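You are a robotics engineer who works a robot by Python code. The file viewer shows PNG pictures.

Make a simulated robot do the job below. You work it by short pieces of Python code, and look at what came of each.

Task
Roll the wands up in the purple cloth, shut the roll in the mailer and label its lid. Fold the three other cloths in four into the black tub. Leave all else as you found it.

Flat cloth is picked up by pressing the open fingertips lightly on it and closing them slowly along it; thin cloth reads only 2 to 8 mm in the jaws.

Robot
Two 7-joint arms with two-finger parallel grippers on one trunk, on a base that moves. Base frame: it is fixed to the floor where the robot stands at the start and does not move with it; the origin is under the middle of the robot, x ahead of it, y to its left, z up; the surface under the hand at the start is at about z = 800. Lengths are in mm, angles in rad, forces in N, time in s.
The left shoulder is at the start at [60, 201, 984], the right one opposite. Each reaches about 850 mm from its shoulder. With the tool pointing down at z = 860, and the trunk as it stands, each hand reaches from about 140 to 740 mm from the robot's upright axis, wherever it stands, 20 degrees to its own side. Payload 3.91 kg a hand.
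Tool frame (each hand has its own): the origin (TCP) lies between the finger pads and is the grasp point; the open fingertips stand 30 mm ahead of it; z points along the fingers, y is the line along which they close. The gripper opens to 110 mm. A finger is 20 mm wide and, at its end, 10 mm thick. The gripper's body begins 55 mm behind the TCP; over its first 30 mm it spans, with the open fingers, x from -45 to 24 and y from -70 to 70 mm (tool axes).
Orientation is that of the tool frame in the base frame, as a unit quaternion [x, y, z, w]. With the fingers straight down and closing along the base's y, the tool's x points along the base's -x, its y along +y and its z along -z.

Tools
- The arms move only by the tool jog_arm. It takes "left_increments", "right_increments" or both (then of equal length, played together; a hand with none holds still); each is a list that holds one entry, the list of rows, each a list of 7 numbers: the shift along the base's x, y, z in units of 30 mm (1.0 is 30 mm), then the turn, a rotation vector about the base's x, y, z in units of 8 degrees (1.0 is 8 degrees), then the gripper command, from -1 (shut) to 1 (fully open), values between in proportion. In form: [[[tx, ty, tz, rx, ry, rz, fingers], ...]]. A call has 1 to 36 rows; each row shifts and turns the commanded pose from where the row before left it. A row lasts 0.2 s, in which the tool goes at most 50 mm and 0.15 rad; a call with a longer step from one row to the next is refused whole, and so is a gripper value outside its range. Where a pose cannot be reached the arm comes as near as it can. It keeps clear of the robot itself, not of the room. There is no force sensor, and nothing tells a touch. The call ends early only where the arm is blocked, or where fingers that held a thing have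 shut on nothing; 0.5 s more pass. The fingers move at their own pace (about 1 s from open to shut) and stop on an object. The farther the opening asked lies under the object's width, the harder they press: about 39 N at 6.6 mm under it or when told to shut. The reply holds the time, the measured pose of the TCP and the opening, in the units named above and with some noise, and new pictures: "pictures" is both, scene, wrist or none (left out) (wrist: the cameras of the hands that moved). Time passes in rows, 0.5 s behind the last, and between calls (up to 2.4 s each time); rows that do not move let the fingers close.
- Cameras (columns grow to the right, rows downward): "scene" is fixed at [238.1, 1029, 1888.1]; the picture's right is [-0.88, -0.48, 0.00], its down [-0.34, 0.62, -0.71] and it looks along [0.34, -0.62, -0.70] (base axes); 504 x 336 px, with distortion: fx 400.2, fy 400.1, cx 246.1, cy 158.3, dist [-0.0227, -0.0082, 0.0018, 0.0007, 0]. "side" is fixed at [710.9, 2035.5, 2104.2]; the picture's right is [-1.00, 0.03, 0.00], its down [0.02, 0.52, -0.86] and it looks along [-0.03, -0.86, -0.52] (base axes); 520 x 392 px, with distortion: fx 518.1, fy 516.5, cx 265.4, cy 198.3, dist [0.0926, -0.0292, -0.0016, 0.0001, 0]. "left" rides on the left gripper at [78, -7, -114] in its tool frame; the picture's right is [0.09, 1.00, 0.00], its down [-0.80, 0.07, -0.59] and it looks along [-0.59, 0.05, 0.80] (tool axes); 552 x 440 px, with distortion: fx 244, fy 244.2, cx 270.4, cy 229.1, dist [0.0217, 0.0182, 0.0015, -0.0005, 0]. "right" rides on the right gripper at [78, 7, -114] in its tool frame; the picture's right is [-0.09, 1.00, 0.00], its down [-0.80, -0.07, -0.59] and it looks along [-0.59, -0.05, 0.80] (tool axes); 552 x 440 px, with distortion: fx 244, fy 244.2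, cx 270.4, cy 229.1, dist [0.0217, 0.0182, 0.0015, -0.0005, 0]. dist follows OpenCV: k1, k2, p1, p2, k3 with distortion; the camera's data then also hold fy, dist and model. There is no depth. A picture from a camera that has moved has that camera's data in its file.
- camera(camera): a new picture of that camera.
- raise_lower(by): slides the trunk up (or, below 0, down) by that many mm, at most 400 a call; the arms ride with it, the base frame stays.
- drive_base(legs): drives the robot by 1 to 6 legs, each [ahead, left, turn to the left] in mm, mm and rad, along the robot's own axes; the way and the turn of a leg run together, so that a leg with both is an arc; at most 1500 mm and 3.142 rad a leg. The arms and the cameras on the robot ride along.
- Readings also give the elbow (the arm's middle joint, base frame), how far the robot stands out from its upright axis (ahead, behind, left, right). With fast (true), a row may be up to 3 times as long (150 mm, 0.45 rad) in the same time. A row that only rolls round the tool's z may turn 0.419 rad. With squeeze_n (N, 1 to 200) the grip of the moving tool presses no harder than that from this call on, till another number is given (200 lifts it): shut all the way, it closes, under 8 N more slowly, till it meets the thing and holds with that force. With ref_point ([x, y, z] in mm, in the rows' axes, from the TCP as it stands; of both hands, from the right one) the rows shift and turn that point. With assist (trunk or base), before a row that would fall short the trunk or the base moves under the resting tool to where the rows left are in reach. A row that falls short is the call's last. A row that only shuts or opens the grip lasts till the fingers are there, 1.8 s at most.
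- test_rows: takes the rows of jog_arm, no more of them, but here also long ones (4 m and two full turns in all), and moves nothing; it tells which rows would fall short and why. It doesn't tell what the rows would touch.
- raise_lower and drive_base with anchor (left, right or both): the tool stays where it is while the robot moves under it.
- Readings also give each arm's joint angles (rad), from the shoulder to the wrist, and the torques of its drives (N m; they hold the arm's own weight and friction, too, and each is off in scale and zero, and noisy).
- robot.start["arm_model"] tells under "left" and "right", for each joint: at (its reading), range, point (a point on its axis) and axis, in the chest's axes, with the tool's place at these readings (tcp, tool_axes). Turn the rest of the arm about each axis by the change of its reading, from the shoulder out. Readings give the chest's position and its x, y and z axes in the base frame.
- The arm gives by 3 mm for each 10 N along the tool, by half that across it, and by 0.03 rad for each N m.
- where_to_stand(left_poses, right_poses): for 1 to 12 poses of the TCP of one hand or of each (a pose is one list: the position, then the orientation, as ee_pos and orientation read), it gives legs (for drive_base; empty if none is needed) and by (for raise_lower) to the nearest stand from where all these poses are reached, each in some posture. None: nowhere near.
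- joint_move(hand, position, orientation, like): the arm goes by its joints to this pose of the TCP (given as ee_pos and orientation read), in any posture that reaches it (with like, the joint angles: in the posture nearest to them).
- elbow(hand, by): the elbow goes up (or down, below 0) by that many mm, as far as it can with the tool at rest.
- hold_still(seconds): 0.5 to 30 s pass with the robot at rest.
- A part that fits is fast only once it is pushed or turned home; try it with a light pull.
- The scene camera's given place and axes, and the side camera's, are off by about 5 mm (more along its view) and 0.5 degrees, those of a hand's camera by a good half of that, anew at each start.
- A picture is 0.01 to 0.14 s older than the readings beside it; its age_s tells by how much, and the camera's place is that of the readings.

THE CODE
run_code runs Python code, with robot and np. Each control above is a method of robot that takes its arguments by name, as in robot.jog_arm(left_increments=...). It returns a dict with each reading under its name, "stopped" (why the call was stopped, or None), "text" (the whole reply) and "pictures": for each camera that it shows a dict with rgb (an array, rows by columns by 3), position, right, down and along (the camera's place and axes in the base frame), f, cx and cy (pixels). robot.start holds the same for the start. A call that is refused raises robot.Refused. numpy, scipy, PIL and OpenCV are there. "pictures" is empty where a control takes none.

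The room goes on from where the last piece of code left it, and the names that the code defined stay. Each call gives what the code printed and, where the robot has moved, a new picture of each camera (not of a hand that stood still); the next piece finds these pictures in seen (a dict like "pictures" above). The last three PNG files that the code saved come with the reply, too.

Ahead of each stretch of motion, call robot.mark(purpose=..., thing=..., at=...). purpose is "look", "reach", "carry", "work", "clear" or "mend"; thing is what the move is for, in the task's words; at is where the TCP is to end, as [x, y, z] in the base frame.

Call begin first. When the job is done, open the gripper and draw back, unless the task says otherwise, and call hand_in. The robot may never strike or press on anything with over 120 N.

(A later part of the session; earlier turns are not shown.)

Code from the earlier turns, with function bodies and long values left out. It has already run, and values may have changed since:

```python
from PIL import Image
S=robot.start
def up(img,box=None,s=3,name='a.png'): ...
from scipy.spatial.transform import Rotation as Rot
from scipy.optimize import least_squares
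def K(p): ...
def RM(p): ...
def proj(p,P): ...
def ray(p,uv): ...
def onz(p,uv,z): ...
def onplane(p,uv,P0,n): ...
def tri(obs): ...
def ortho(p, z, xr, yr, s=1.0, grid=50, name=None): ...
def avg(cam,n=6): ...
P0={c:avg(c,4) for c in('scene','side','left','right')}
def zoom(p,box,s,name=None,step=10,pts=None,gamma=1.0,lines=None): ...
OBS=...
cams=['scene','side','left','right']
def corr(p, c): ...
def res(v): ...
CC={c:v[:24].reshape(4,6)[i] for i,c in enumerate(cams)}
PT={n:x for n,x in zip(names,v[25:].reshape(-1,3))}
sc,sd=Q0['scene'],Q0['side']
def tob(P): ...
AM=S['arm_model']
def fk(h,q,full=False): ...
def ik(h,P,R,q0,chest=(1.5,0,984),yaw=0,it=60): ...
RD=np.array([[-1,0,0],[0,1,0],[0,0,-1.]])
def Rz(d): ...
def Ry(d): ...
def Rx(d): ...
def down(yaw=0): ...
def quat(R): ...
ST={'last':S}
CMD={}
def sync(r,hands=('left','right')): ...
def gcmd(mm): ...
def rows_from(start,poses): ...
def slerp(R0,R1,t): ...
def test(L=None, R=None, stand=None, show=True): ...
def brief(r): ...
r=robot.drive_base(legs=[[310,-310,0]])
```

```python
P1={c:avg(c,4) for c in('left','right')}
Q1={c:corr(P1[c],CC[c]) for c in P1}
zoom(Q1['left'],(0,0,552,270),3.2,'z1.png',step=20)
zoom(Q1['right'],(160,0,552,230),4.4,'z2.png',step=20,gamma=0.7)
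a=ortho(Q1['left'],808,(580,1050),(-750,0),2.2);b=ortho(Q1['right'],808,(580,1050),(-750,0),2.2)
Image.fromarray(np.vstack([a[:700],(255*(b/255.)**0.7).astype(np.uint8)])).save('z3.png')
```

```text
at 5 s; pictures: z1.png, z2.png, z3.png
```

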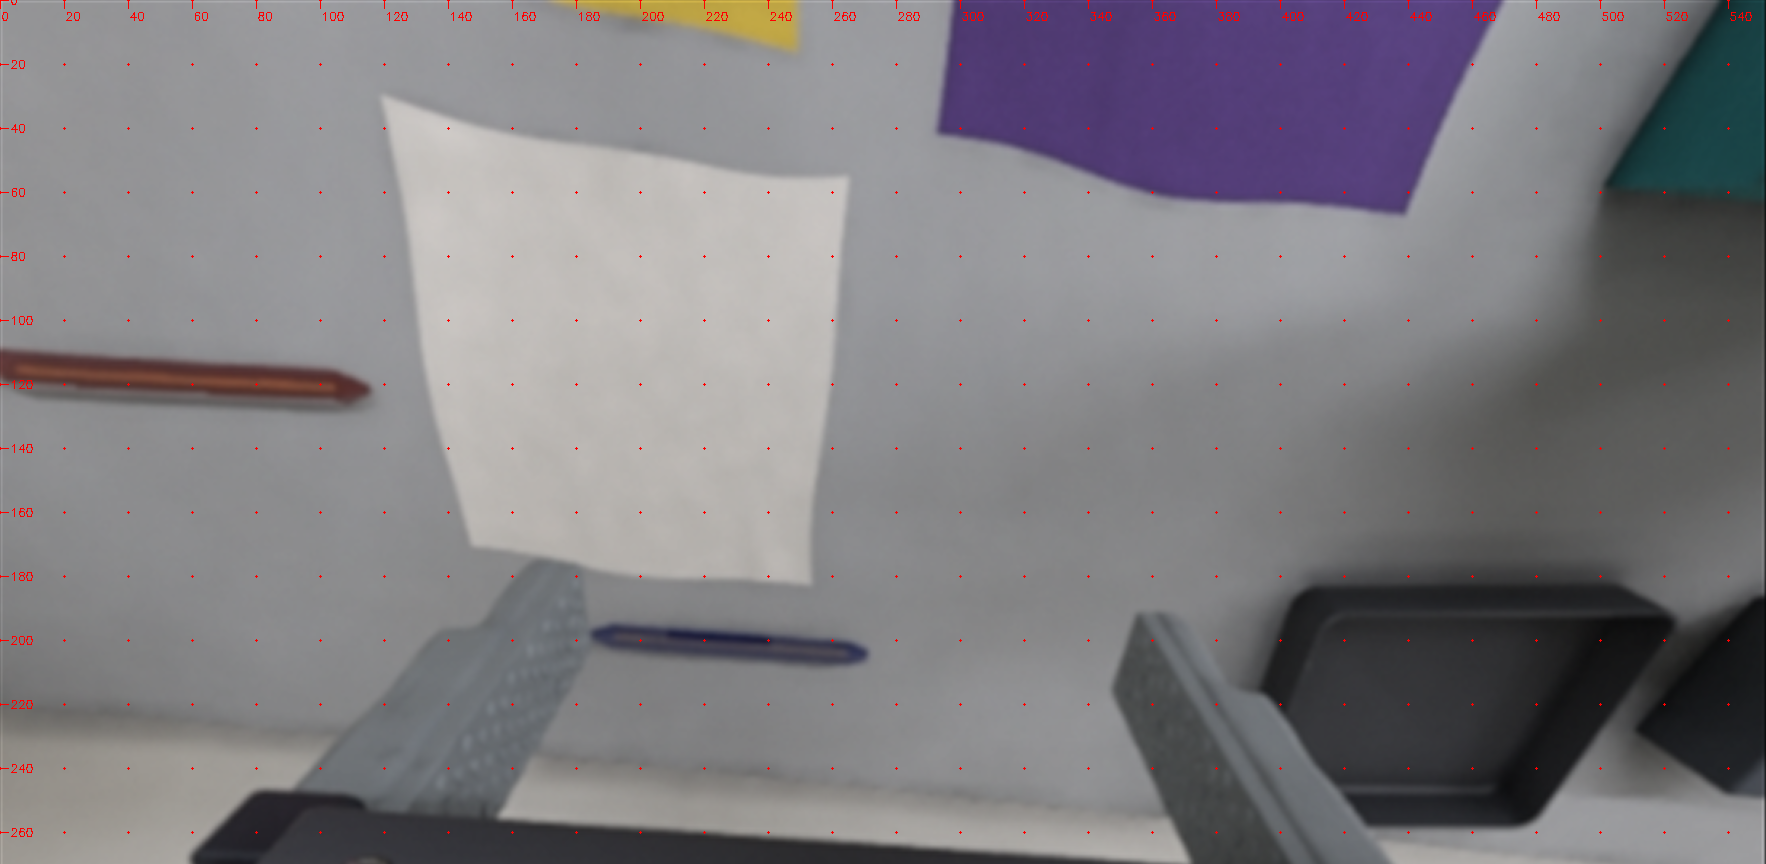

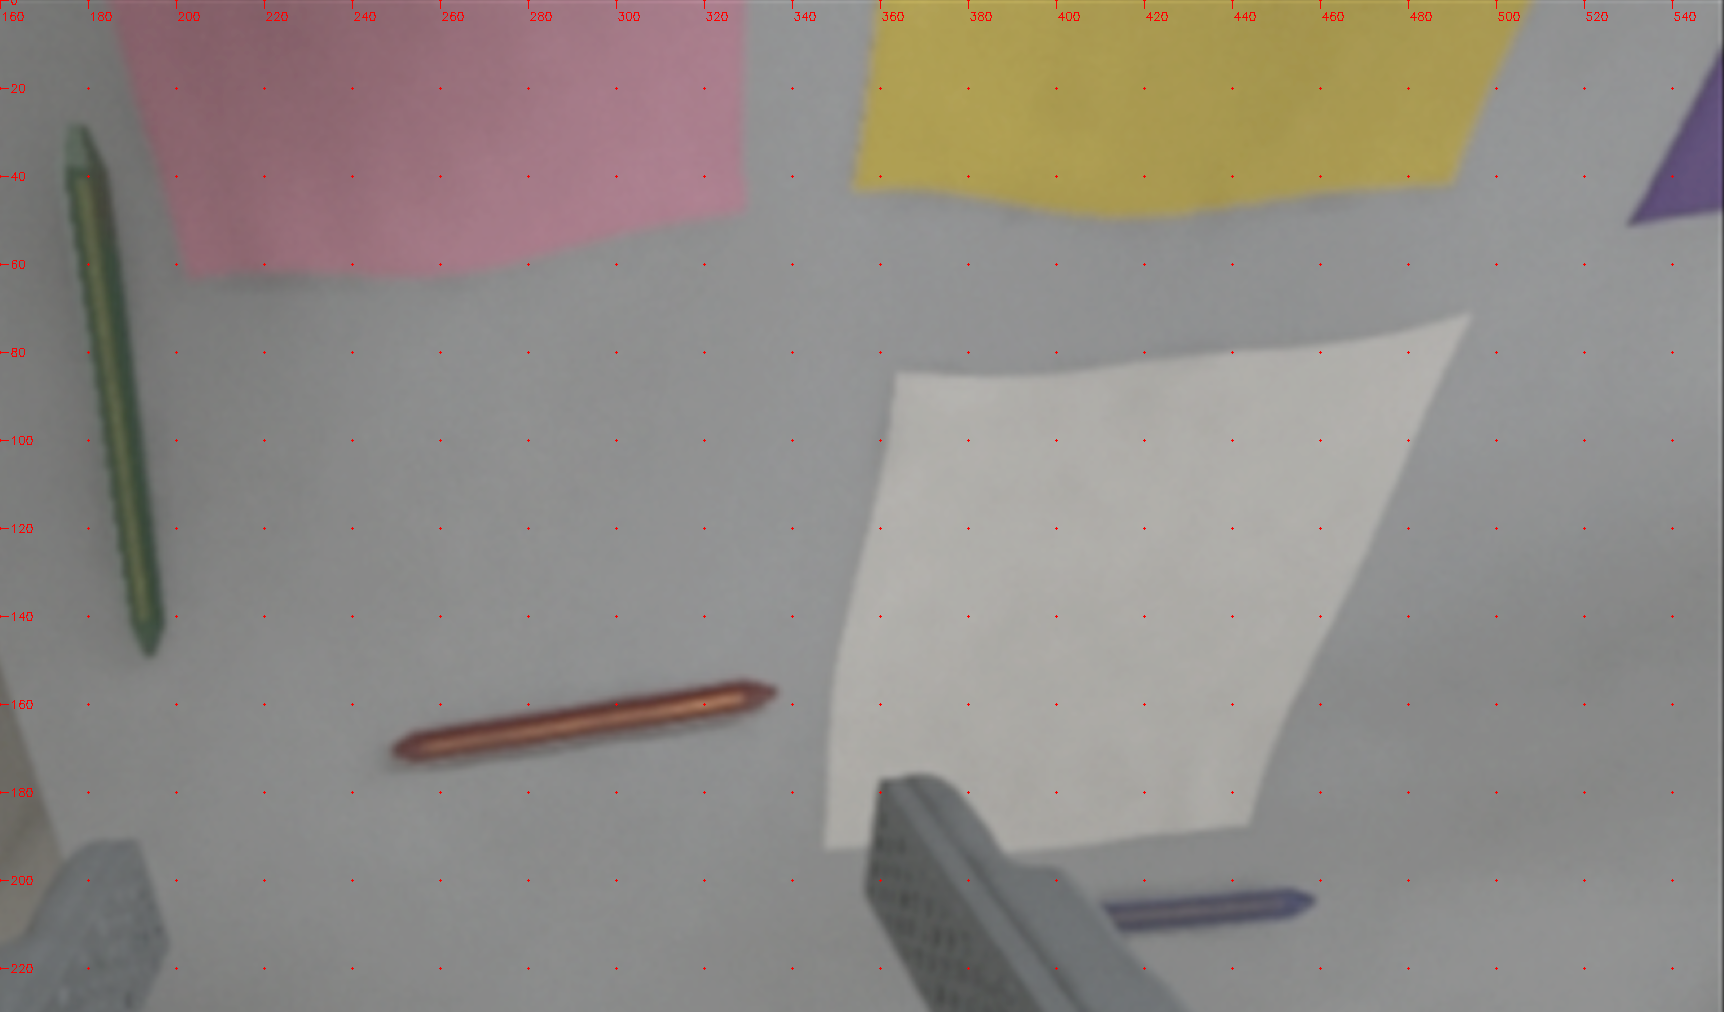

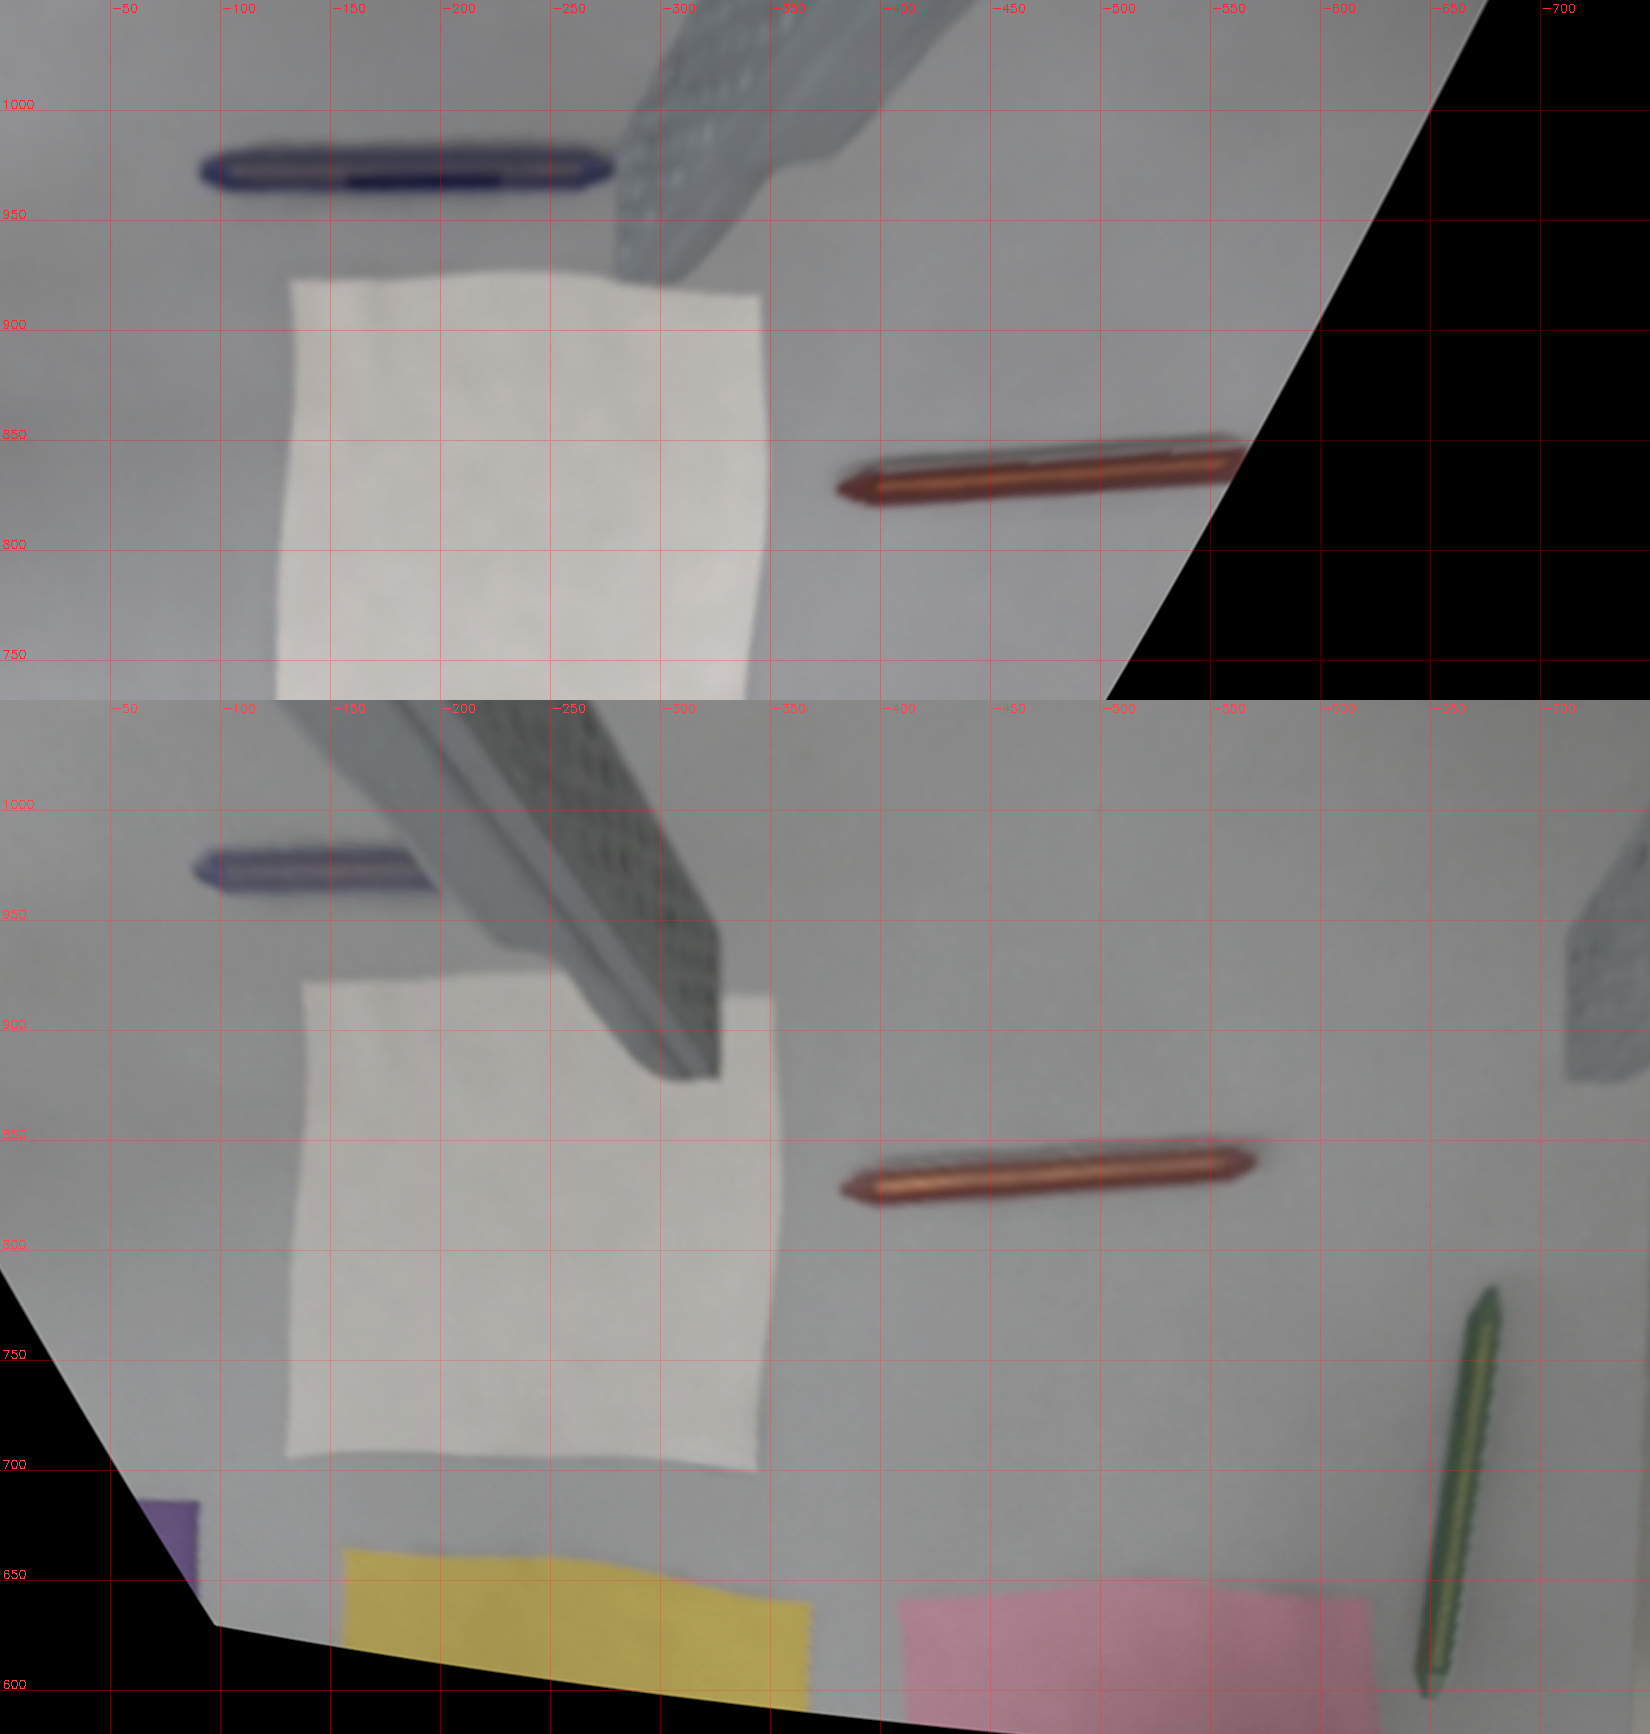

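```python
VIEWS={c:(c,P0[c]) for c in cams}; VIEWS['left1']=('left',P1['left']); VIEWS['right1']=('right',P1['right'])
def addobs(view,d):
    for n,uv in d.items(): OBS.setdefault(n,{})[view]=uv
addobs('left1',dict(WNR=(119,29.5),WNL=(265.6,55),WFL=(253.5,182.5),WFR=(147,170.3),YFL=(249.7,16.3),PFR=(292.8,41.8),PFL=(439.6,67),BFR=(501,58.5),red1=(116,122),blue1=(271.5,204.2),blue2=(184.5,198.5)))
addobs('right1',dict(KFR=(202.4,63.2),KFL=(329.7,48),YFR=(353.6,43.6),YFL=(490.5,42),PFR=(529.7,51.3),WNR=(363.6,84.6),WNL=(494.5,71),WFL=(443.8,187.4),WFR=(347.2,193),red1=(337,157.2),red2=(248.7,170.3),blue1=(459.3,204.6),gr1=(194,149.5),gr2=(177.8,28.2)))
addobs('scene',dict(blue1=(218.3,119.3),blue2=(240,95.4),red1=(278.3,93),red2=(292.8,72),gr1=(311.5,64.7),gr2=(346.6,77.2)))
addobs('side',dict(gr1=(235.3,150),gr2=(268.5,151.4)))
def BA(pr=True):
    global CC,PT,ZT,sc,sd
    names=list(OBS); vs=[k for k in VIEWS if k not in('scene','side')]
    X0=[]
    for n in names:
        o=OBS[n]
        if n in PT: X0.append(PT[n])
        elif n[0].isupper(): c=list(o)[0]; X0.append(onz(VIEWS[c][1],o[c],800))
        else: X0.append(tri([(VIEWS[c][1],o[c]) for c in o])[0])
    nv=len(vs)
    def res(v):
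        cs=v[:24].reshape(4,6); zt=v[24]; dv=v[25:25+6*nv].reshape(-1,6); X=v[25+6*nv:].reshape(-1,3); r=[]
        Q={k:corr(p,cs[cams.index(c)]+(dv[vs.index(k)] if k in vs else 0)) for k,(c,p) in VIEWS.items()}
        for n,x in zip(names,X):
            for c,uv in OBS[n].items(): r+=list((proj(Q[c],x)-uv)/(0.45 if c in('scene','side') else 0.6))
            if n[0].isupper(): r.append((x[2]-zt-(0 if n[0]=='B' else 1))/0.7)
        for i,c in enumerate(cams):
            k=1 if i<2 else 0.55
            r+=list(cs[i,:3]/(0.006*k))+list(cs[i,3:]/(np.array([4,4,7])*k))
        r+=list((dv/np.array([.0015]*3+[.6]*3)).ravel())
        r.append((zt-800)/6)
        return np.array(r)
    sol=least_squares(res,np.r_[np.ravel([CC[c] for c in cams]),800,np.zeros(6*nv),np.ravel(X0)],x_scale=np.r_[np.tile([.01]*3+[5]*3,4),5,np.tile([.01]*3+[5]*3,nv),np.ones(3*len(names))*5])
    v=sol.x; CC={c:v[:24].reshape(4,6)[i] for i,c in enumerate(cams)}; ZT=v[24]
    cov=np.linalg.inv(sol.jac.T@sol.jac); print('zt',ZT,'+-',np.sqrt(cov[24,24]),'cost',sol.cost,len(sol.fun)-len(v))
    for c in CC: print(c,np.round(CC[c],4).tolist())
    PT={n:x for n,x in zip(names,v[25+6*nv:].reshape(-1,3))}
    sc=corr(P0['scene'],CC['scene']); sd=corr(P0['side'],CC['side'])
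    if pr:
        for n in names: print(n,PT[n].round(1))
BA()
```

```text
zt 799.3402765149096 +- 2.219432213469935 cost 25.89665808540197 112
scene [0.0016, -0.005, -0.0069, -0.2147, -1.3288, 9.4657]
side [-0.0028, -0.0033, -0.0001, -0.5014, 0.1689, 0.8435]
left [-0.001, -0.0025, 0.0066, 2.4491, -0.9672, 1.1078]
right [-0.0005, 0.0022, 0.0007, -1.5303, 1.0269, -3.0398]
PNR [445.6 -66.3 800.3]
PNL [459.3 171.9 800.2]
PFL [699.9 155.2 800. ]
PFR [686.4 -82.6 800.1]
YFL [ 664.2 -149.7  800.6]
YNL [ 446.  -122.4  800.3]
YFR [ 639.1 -366.3  800.2]
YNR [ 420.9 -338.8  800.3]
KFR [ 642.  -624.1  800.6]
KNR [ 421.4 -624.   800.3]
KNL [ 420.7 -404.5  800.3]
KFL [ 640.9 -405.3  800.3]
WNL [ 706.1 -122.8  799.9]
WFL [ 925.7 -131.   800.3]
WFR [ 919.1 -349.   800.5]
WNR [ 699.6 -340.6  800.2]
BNL [492.5 548.4 800. ]
BNR [482.  248.7 799.3]
BFL [697.  539.8 799.5]
BFR [685.6 241.7 799.4]
tNL [492.3 542.4 879.5]
tNR [480.1 249.5 881.1]
lFL [963.7 573.9 877.9]
lFR [963.4 494.9 877.9]
lNR [846.3 497.5 878.9]
lNL [847.2 573.6 875.8]
red1 [ 828.3 -380.2  806.5]
blue1 [971.2 -87.1 807.9]
blue2 [ 973.7 -278.6  808.1]
red2 [ 839.5 -571.6  807.2]
gr1 [ 784.2 -678.6  806.8]
gr2 [ 595.1 -648.3  809.7]
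at 5 s; pictures: none, as the robot has not moved
```

```python
from scipy.interpolate import PchipInterpolator, CubicHermiteSpline
def plan(h,keys):
    # keys: (n_rows, P, R, grip_mm); None keeps the value before
    p,R,g=CMD[h]; T=[0];Ps=[np.array(p,float)];Rs=[R];Gs=[g]
    for n,P,Rn,G in keys:
        T.append(T[-1]+n);Ps.append(np.array(P,float) if P is not None else Ps[-1]);Rs.append(Rn if Rn is not None else Rs[-1]);Gs.append(G if G is not None else Gs[-1])
    T=np.array(T,float); rv=np.array([Rot.from_matrix(x@R.T).as_rotvec() for x in Rs])
    Y=np.c_[np.array(Ps),rv]
    d=PchipInterpolator(T,Y).derivative()(T); d[0]=0; d[-1]=0
    t=np.arange(1,T[-1]+1); y=CubicHermiteSpline(T,Y,d)(t); gg=np.interp(t,T,Gs)
    return [(y[i,:3],Rot.from_rotvec(y[i,3:]).as_matrix()@R,gg[i]) for i in range(len(t))]
LOG=[]
def run(PL=None,PR=None,dry=False,check=True,quiet=False,**kw):
    D={h:list(p) for h,p in(('left',PL),('right',PR)) if p}
    n=max(len(p) for p in D.values())
    for h in D: D[h]+=[D[h][-1]]*(n-len(D[h]))
    rows={h:rows_from(CMD[h],D[h]) for h in D}
    for h in rows:
        a=np.array(rows[h]); ms=np.linalg.norm(a[:,:3],axis=1).max()*30; mr=np.radians(np.linalg.norm(a[:,3:6],axis=1).max()*8)
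        if dry or ms>49.5 or mr>0.149: print(h,'rows',n,'max step',ms.round(1),mr.round(3))
        if not dry: assert ms<=49.9 and mr<=0.1499
    if check or dry:
        k=int(np.ceil(n/36)); idx=list(range(k-1,n,k)); 
        if idx[-1]!=n-1: idx.append(n-1)
        t=robot.test_rows(**{h+'_increments':[rows_from(CMD[h],[D[h][i] for i in idx])] for h in D})
        ok='every row is in reach' in t['text']
        if dry or not ok: print(t['text'])
        if dry or not ok: return None
    for i in range(0,n,36):
        r=robot.jog_arm(**{h+'_increments':[rows[h][i:i+36]] for h in rows},**kw)
        j=min(i+36,n)-1
        for h in D: CMD[h]=[np.array(D[h][j][0]),D[h][j][1],D[h][j][2]]
        if r['stopped']:
            print(r['text']); break
    LOG.append(r)
    if not quiet: brief(r)
    else: ST['last']=r
    return r
def mv(L=None,R=None,**kw): return run(plan('left',L) if L else None,plan('right',R) if R else None,**kw)
def cam(c,n=3): return corr(avg(c,n),CC[c])
robot.mark(purpose='reach',thing='wands',at=[972.5,-183,833])
r=mv(L=[(14,[972.5,-183,880],down(90.7),40)],R=[(14,[834,-476,880],down(93.4),40)]) if False else None
mv(L=[(17,[972.5,-183,880],down(90.7),40)],R=[(17,[834,-476,880],down(93.4),40)])
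```

```text
t 9.4 stopped: None
left [971.4, -183.3, 881.0] err [-1.1 -0.3  1. ] rot err [0.  0.  0.2] open 40.0 q [-0.215, 1.281, -0.304, 0.778, -0.063, 1.138, 1.737] tq [-5.64, -21.03, 0.34, -5.9, 0.02, -0.01, 0.07] elb [688.0, -141.0, 1218.0]
right [832.7, -476.0, 880.6] err [-1.3  0.   0.6] rot err [-0.2 -0.1 -0.1] open 40.0 q [0.091, 0.902, 0.229, 1.569, -0.742, 0.852, -1.031] tq [-4.82, -15.56, 2.77, -3.26, 0.08, -0.14, 0.02] elb [634.0, -606.0, 1293.0]
base [313.8, -308.1, -0.006] chest [314.3, -309.5, 1103.8]
at 9 s; pictures: scene, right, left, side
```

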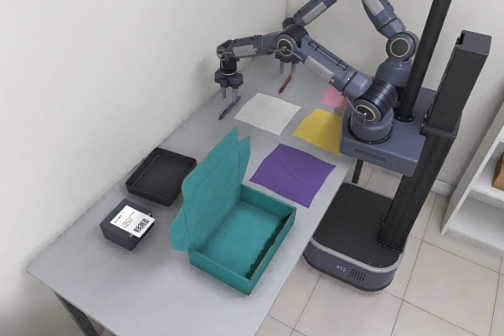

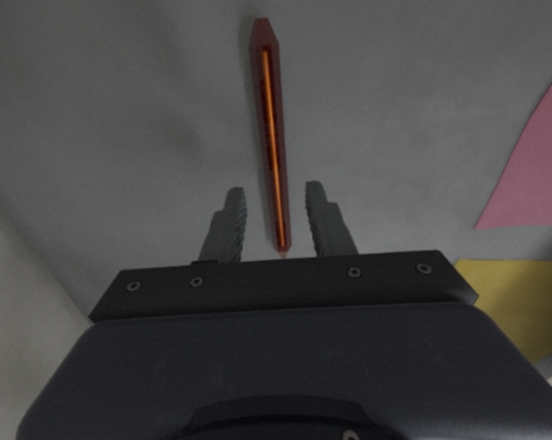

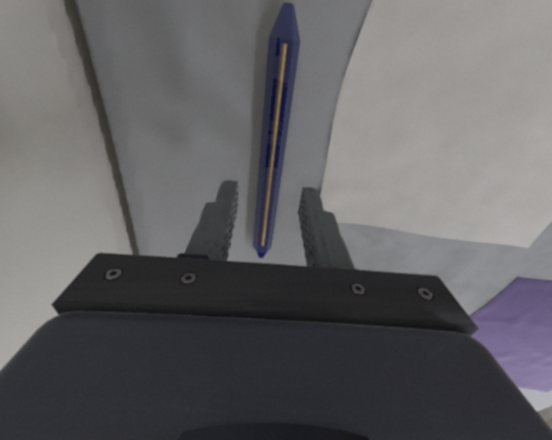

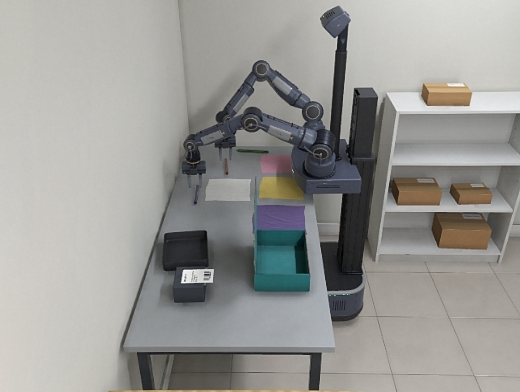

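```python
P2={c:avg(c,3) for c in('left','right')}; Q2={c:corr(P2[c],CC[c]) for c in P2}
def tips(h,r=None,op=None):
    r=r or ST['last']; P=np.array(r[h+'_ee_pos']);R=Rot.from_quat(r[h+'_orientation']).as_matrix(); o=(op if op is not None else r[h+'_opening'])/2
    return [[P+R@np.array(v) for v in [(10,s*o,30),(-10,s*o,30),(-10,s*(o+10),30),(10,s*(o+10),30),(10,s*o,30)]] for s in(1,-1)]
a=zoom(Q2['left'],(190,0,370,280),4.5,step=20,gamma=0.7,lines=tips('left')+[[PT['blue1'],PT['blue2']]])
b=zoom(Q2['right'],(190,0,370,280),4.5,step=20,gamma=0.6,lines=tips('right')+[[PT['red1'],PT['red2']]])
Image.fromarray(np.hstack([a,b])).save('z1.png')
a=ortho(Q2['left'],807.5,(940,1000),(-300,-70),6,grid=10);b=ortho(Q2['right'],807.5,(805,865),(-590,-360),6,grid=10)
Image.fromarray((255*(np.vstack([a,b])/255.)**0.7).astype(np.uint8)).save('z2.png')
```

```text
at 9 s; pictures: z1.png, z2.png
```

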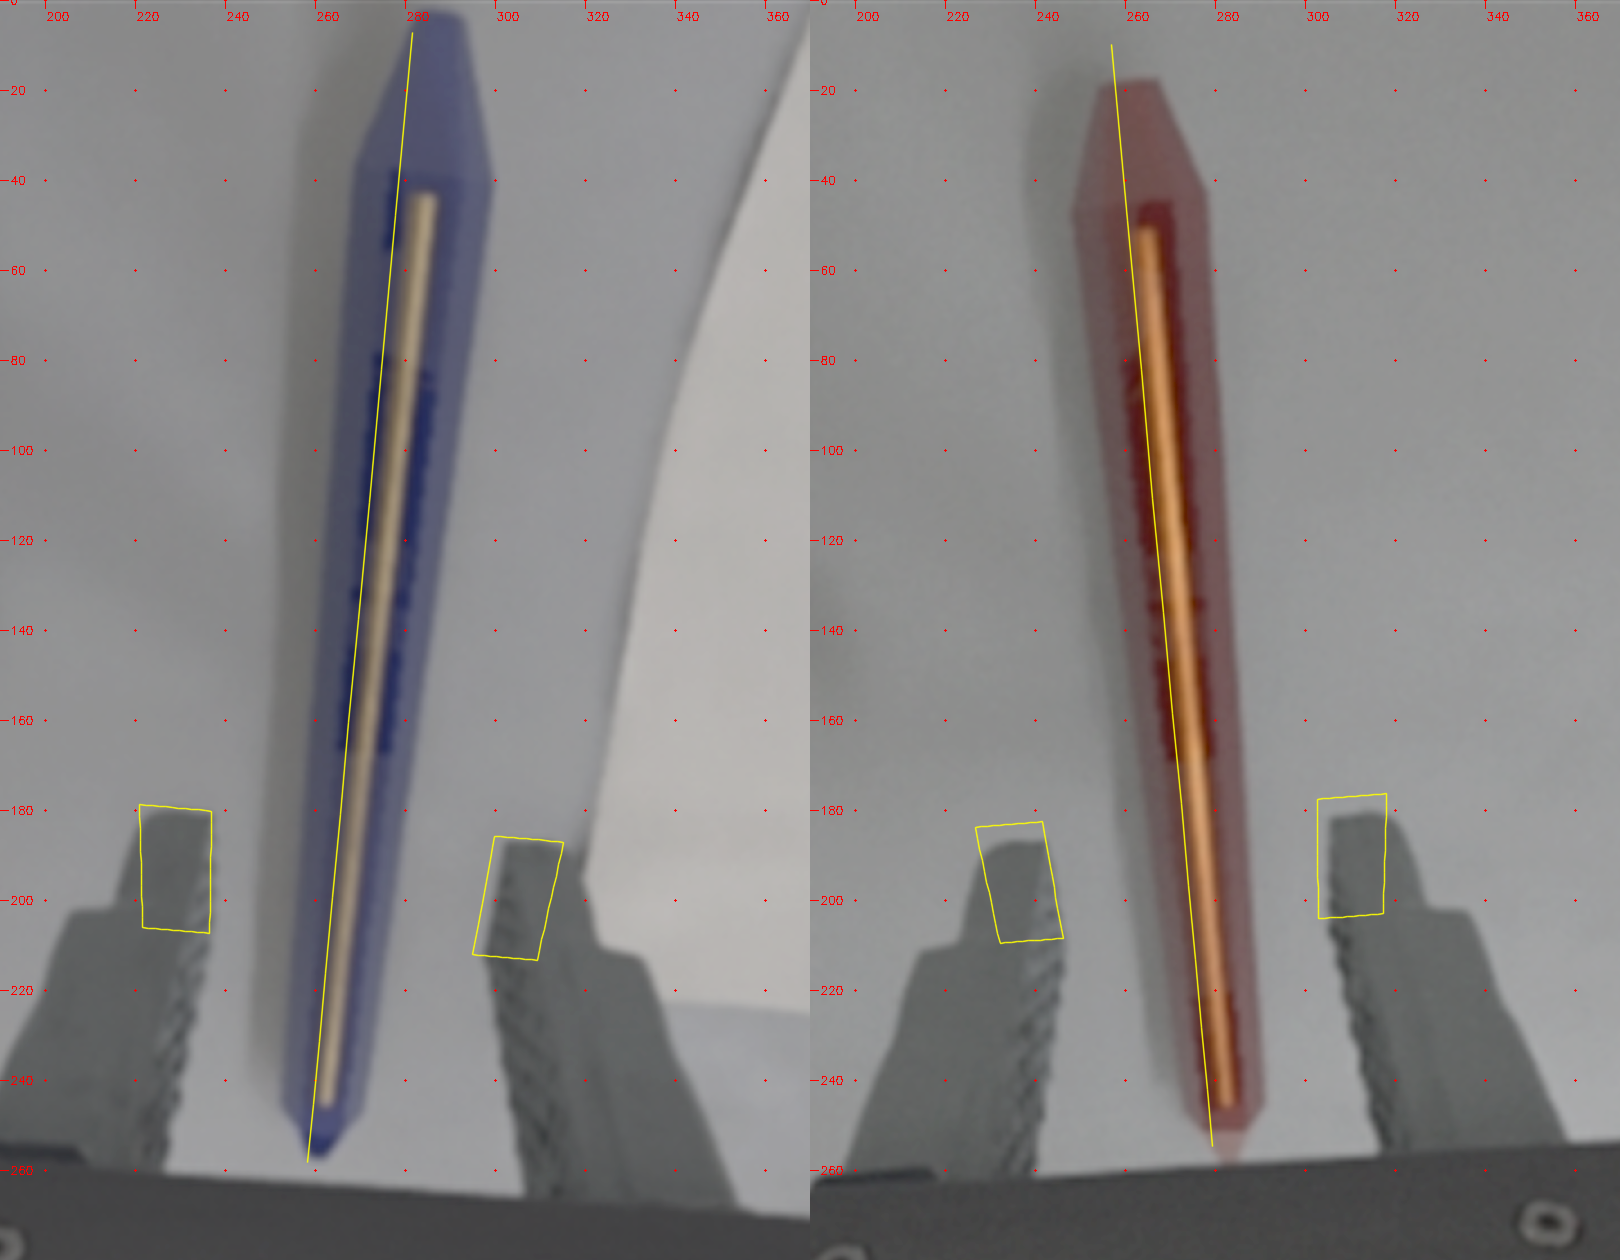

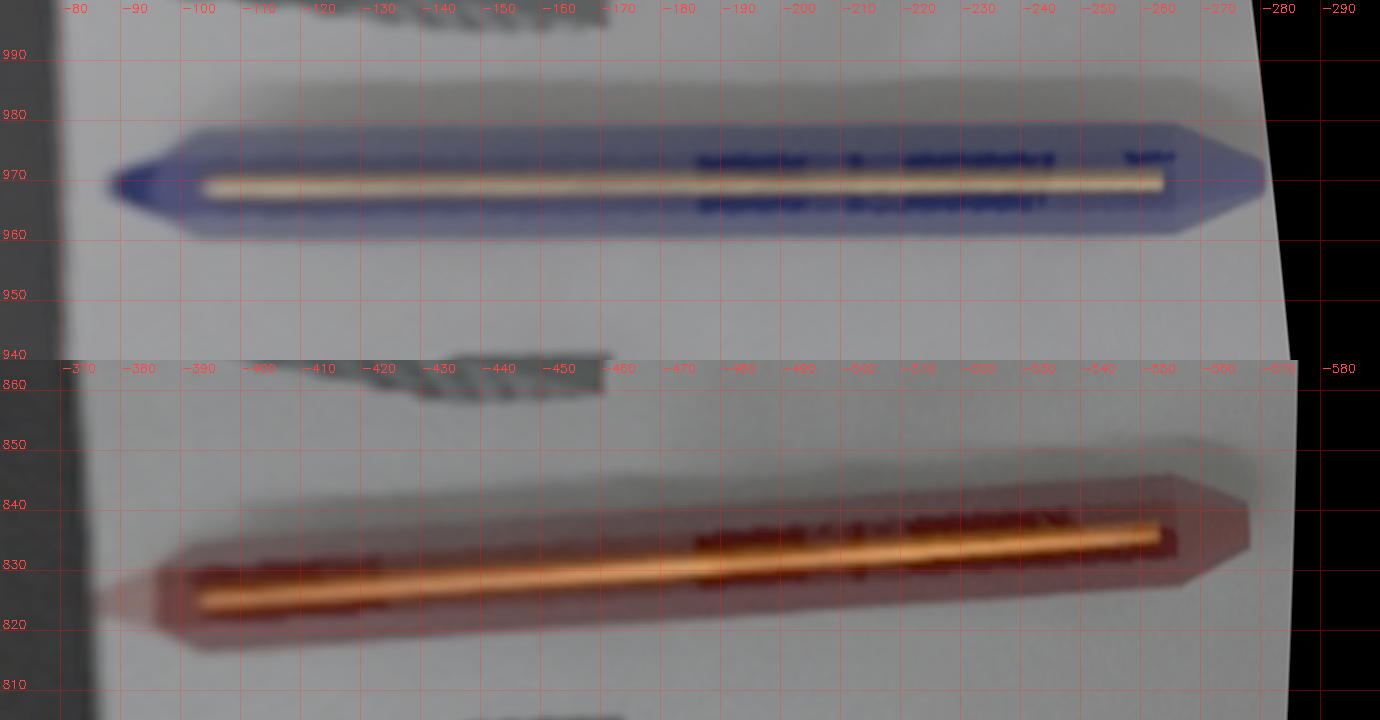

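```python
robot.mark(purpose='reach',thing='wands',at=[971,-184,832])
r=mv(L=[(5,[971.3,-184,832],None,32),(1,None,None,0),(3,None,None,0)],R=[(5,[832.8,-474.5,832],None,32),(1,None,None,0),(3,None,None,0)],squeeze_n=18)
```

```text
t 12.5 stopped: None
left [969.3, -184.0, 833.0] err [-2.  0.  1.] rot err [ 0.  -0.2  0.2] open 18.4 q [-0.19, 1.36, -0.304, 0.771, -0.059, 1.058, 1.737] tq [-5.05, -21.74, 0.05, -5.68, 0.04, 0.0, -0.04] elb [695.9, -143.0, 1192.0]
right [831.6, -474.8, 833.3] err [-1.2 -0.3  1.3] rot err [ 0.1  0.2 -0.1] open 18.4 q [0.099, 1.002, 0.188, 1.55, -0.778, 0.764, -1.011] tq [-4.21, -14.86, 2.01, -2.32, 0.07, -0.06, 0.02] elb [654.0, -601.0, 1265.0]
base [313.8, -308.1, -0.006] chest [314.3, -309.3, 1103.8]
at 13 s; pictures: scene, right, left, side
```

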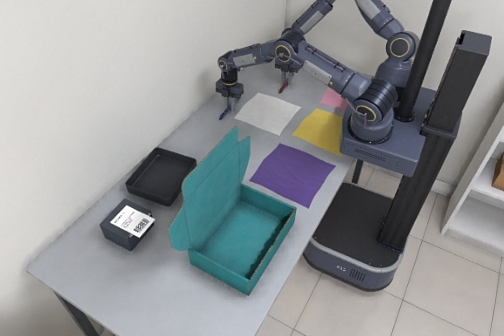

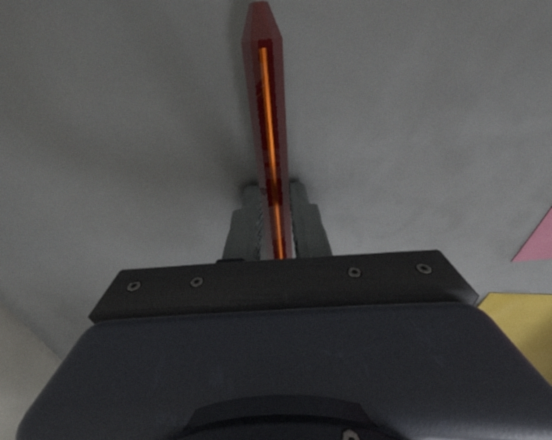

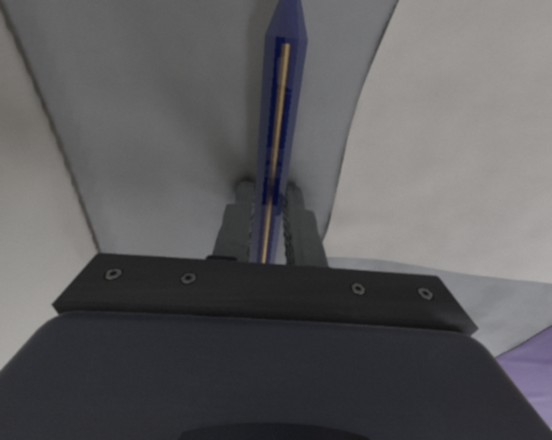

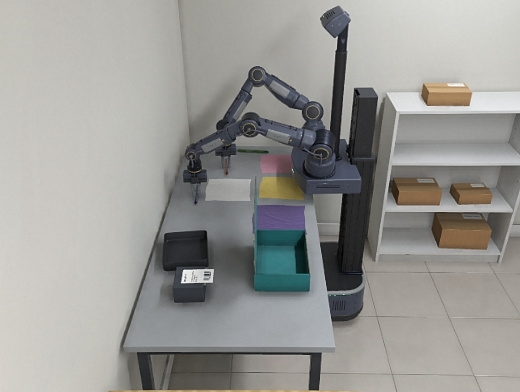

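```python
PU=np.array([np.cos(np.radians(-3.4)),np.sin(np.radians(-3.4)),0]); PV=np.array([-PU[1],PU[0],0]); PO=np.array([455,52.8,0.])
def pc(u,v,z): return PO+PU*u+PV*v+[0,0,z]
robot.mark(purpose='carry',thing='wands',at=list(pc(80.5,0,835)))
d=np.array([-164,209,0.])
r=mv(L=[(3,[960,-183,872],None,None),(9,pc(80.5,0,890)-d,down(86.6),None)],R=[(3,[826,-471,872],None,None),(9,np.array([567,-200,890])-d,down(86.6),None)])
def drive(dx,dy,turn=0.,**kw):
    r0=ST['last']; ax=np.array(r0['chest axes'])[0]; hd=np.arctan2(ax[1],ax[0])
    a=dx*np.cos(hd)+dy*np.sin(hd); l=-dx*np.sin(hd)+dy*np.cos(hd)
    r=robot.drive_base(legs=[[float(a),float(l),float(turn)]],**kw); sync(r); brief(r); return r
r=drive(-164,209)
```

```text
t 15.3 stopped: None
left [697.9, -160.0, 891.6] err [-1.5  1.   1.6] rot err [-0.2  0.1  0.1] open 18.4 q [-0.482, 0.712, -0.417, 2.086, -0.175, 0.447, 1.827] tq [-3.18, -12.13, 0.7, -2.42, -0.04, 0.02, 0.0] elb [568.0, -117.0, 1379.0]
right [729.7, -408.8, 891.4] err [-1.3  0.2  1.4] rot err [0.1 0.1 0.2] open 18.4 q [-0.117, 0.784, 0.178, 1.927, -0.777, 0.689, -0.599] tq [-3.78, -12.17, 2.13, -2.39, 0.02, -0.23, 0.06] elb [607.0, -567.0, 1338.0]
base [313.8, -308.1, -0.006] chest [313.4, -309.2, 1103.1]
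t 17.5 stopped: None
left [533.4, 48.9, 891.0] err [0. 0. 0.] rot err [0. 0. 0.] open 18.4 q [-0.492, 0.716, -0.422, 2.089, -0.178, 0.438, 1.834] tq [-3.48, -11.99, 0.53, -2.79, 0.01, -0.12, -0.04] elb [403.0, 89.0, 1379.0]
right [566.7, -199.1, 891.2] err [0. 0. 0.] rot err [0. 0. 0.] open 18.4 q [-0.117, 0.784, 0.178, 1.927, -0.777, 0.689, -0.597] tq [-4.13, -12.91, 2.11, -2.55, 0.05, -0.11, 0.02] elb [445.0, -358.0, 1338.0]
base [148.8, -101.2, 0.004] chest [150.0, -101.3, 1103.1]
at 18 s; pictures: scene, right, left, side
```

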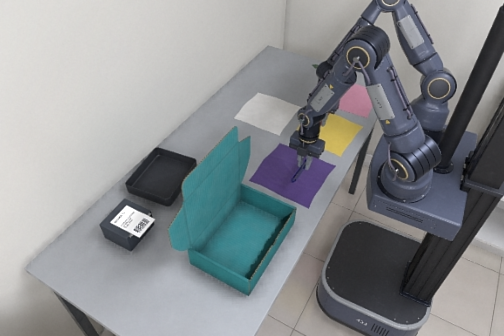

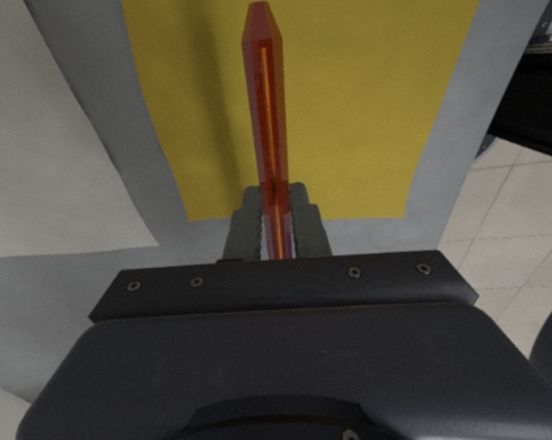

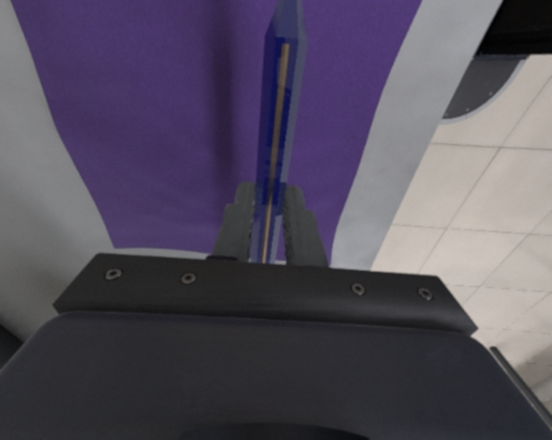

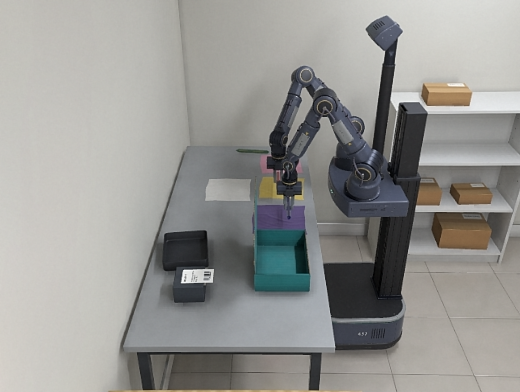

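```python
P3={c:avg(c,3) for c in('left','right')}; Q3={c:corr(P3[c],CC[c]) for c in P3}
a=ortho(Q3['left'],801,(420,730),(-100,200),3,grid=20);b=ortho(Q3['right'],801,(400,710),(-380,-80),3,grid=20)
Image.fromarray((255*(np.hstack([a,b])/255.)**0.7).astype(np.uint8)).save('z2.png')
```

```text
at 18 s; pictures: z2.png
```

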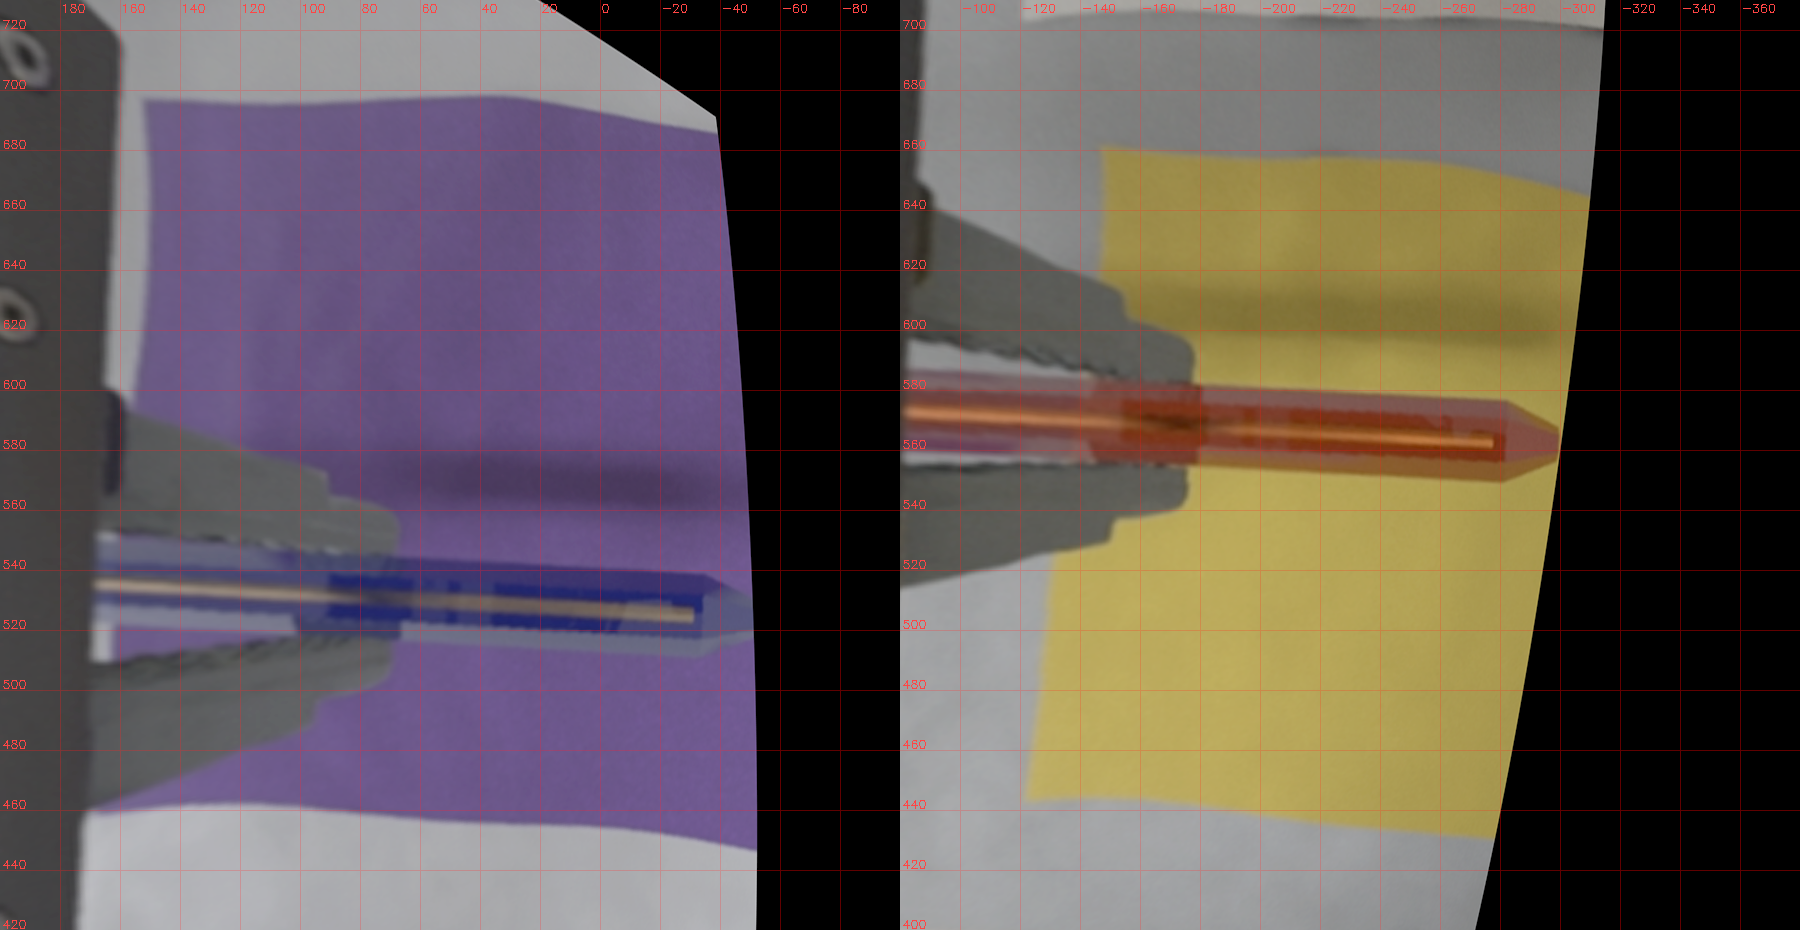

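```python
robot.mark(purpose='carry',thing='wands',at=list(pc(82,-6,834)))
r=mv(L=[(6,pc(82,-6,834),down(86.6),None),(1,None,None,None),(1,None,None,27),(2,None,None,27)])
robot.mark(purpose='carry',thing='wands',at=list(pc(114,-6,834)))
r=mv(L=[(3,pc(80,-2,880),None,27),(9,[470,232,945],None,30)],R=[(3,None,None,None),(10,pc(114,-6,862),down(86.6),None)])
```

```text
t 19.8 stopped: None
left [536.2, 41.7, 833.8] err [-0.3 -0.2 -0.2] rot err [ 0.1 -0.1  0.2] open 27.4 q [-0.431, 0.901, -0.393, 2.054, -0.15, 0.288, 1.829] tq [-3.69, -13.28, 0.14, -1.8, 0.01, -0.02, 0.03] elb [448.0, 68.0, 1339.0]
right [567.0, -199.6, 891.0] err [ 0.3 -0.5 -0.2] rot err [0.  0.2 0. ] open 18.4 q [-0.117, 0.784, 0.178, 1.927, -0.777, 0.689, -0.599] tq [-3.82, -12.85, 2.41, -2.73, 0.12, -0.13, 0.02] elb [446.0, -358.0, 1338.0]
base [148.9, -101.3, 0.004] chest [150.4, -101.6, 1103.1]
t 23.5 stopped: None
left [470.5, 232.0, 944.7] err [ 0.5 -0.  -0.3] rot err [-0.1 -0.2  0.2] open 30.4 q [-0.14, 0.283, -0.597, 2.203, -0.295, 0.571, 1.325] tq [-2.65, -6.73, 0.92, -3.52, 0.0, 0.05, 0.04] elb [301.0, 199.0, 1413.0]
right [568.3, 40.9, 861.6] err [-0.1  0.9 -0.4] rot err [ 0.2 -0.  -0. ] open 18.4 q [-0.557, 1.227, 0.237, 1.405, -0.672, 0.869, -0.316] tq [-4.08, -17.06, 2.51, -3.55, 0.13, -0.11, 0.01] elb [478.0, -183.0, 1268.0]
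base [148.9, -101.3, 0.004] chest [150.1, -100.2, 1103.1]
at 24 s; pictures: scene, right, left, side
```

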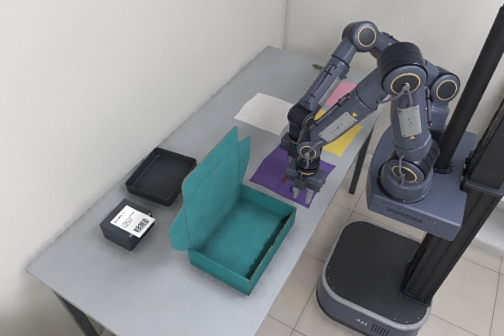

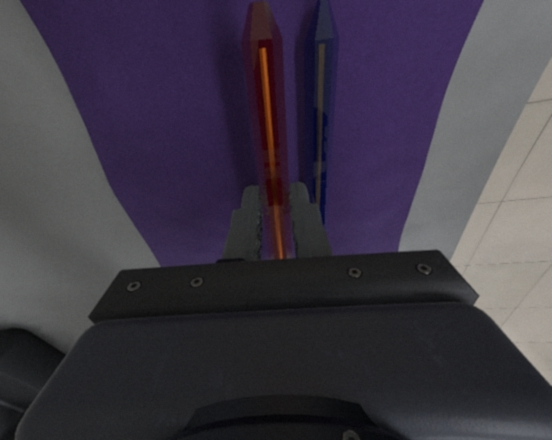

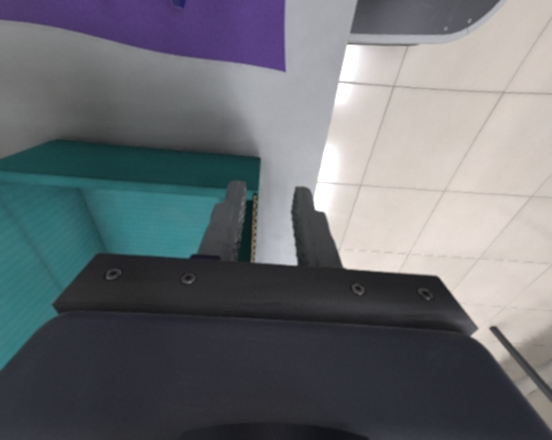

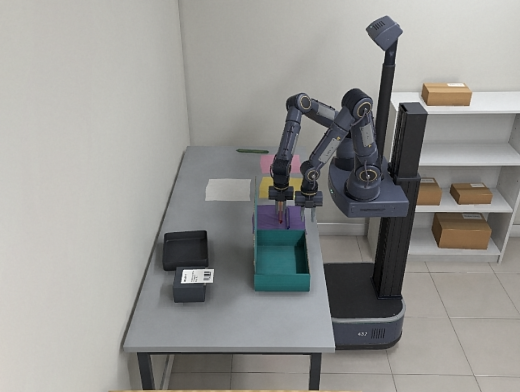

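```python
P4={c:avg(c,3) for c in('left','right')}; Q4={c:corr(P4[c],CC[c]) for c in P4}
a=ortho(Q4['right'],809,(500,600),(-70,150),6,grid=10);b=ortho(Q4['right'],837,(500,600),(-70,150),6,grid=10)
Image.fromarray((255*(np.vstack([a,b])/255.)**0.55).astype(np.uint8)).save('z2.png')
zoom(Q4['left'],(0,0,330,270),4,'z1.png',step=20,gamma=0.8);
```

```text
at 24 s; pictures: z2.png, z1.png
```

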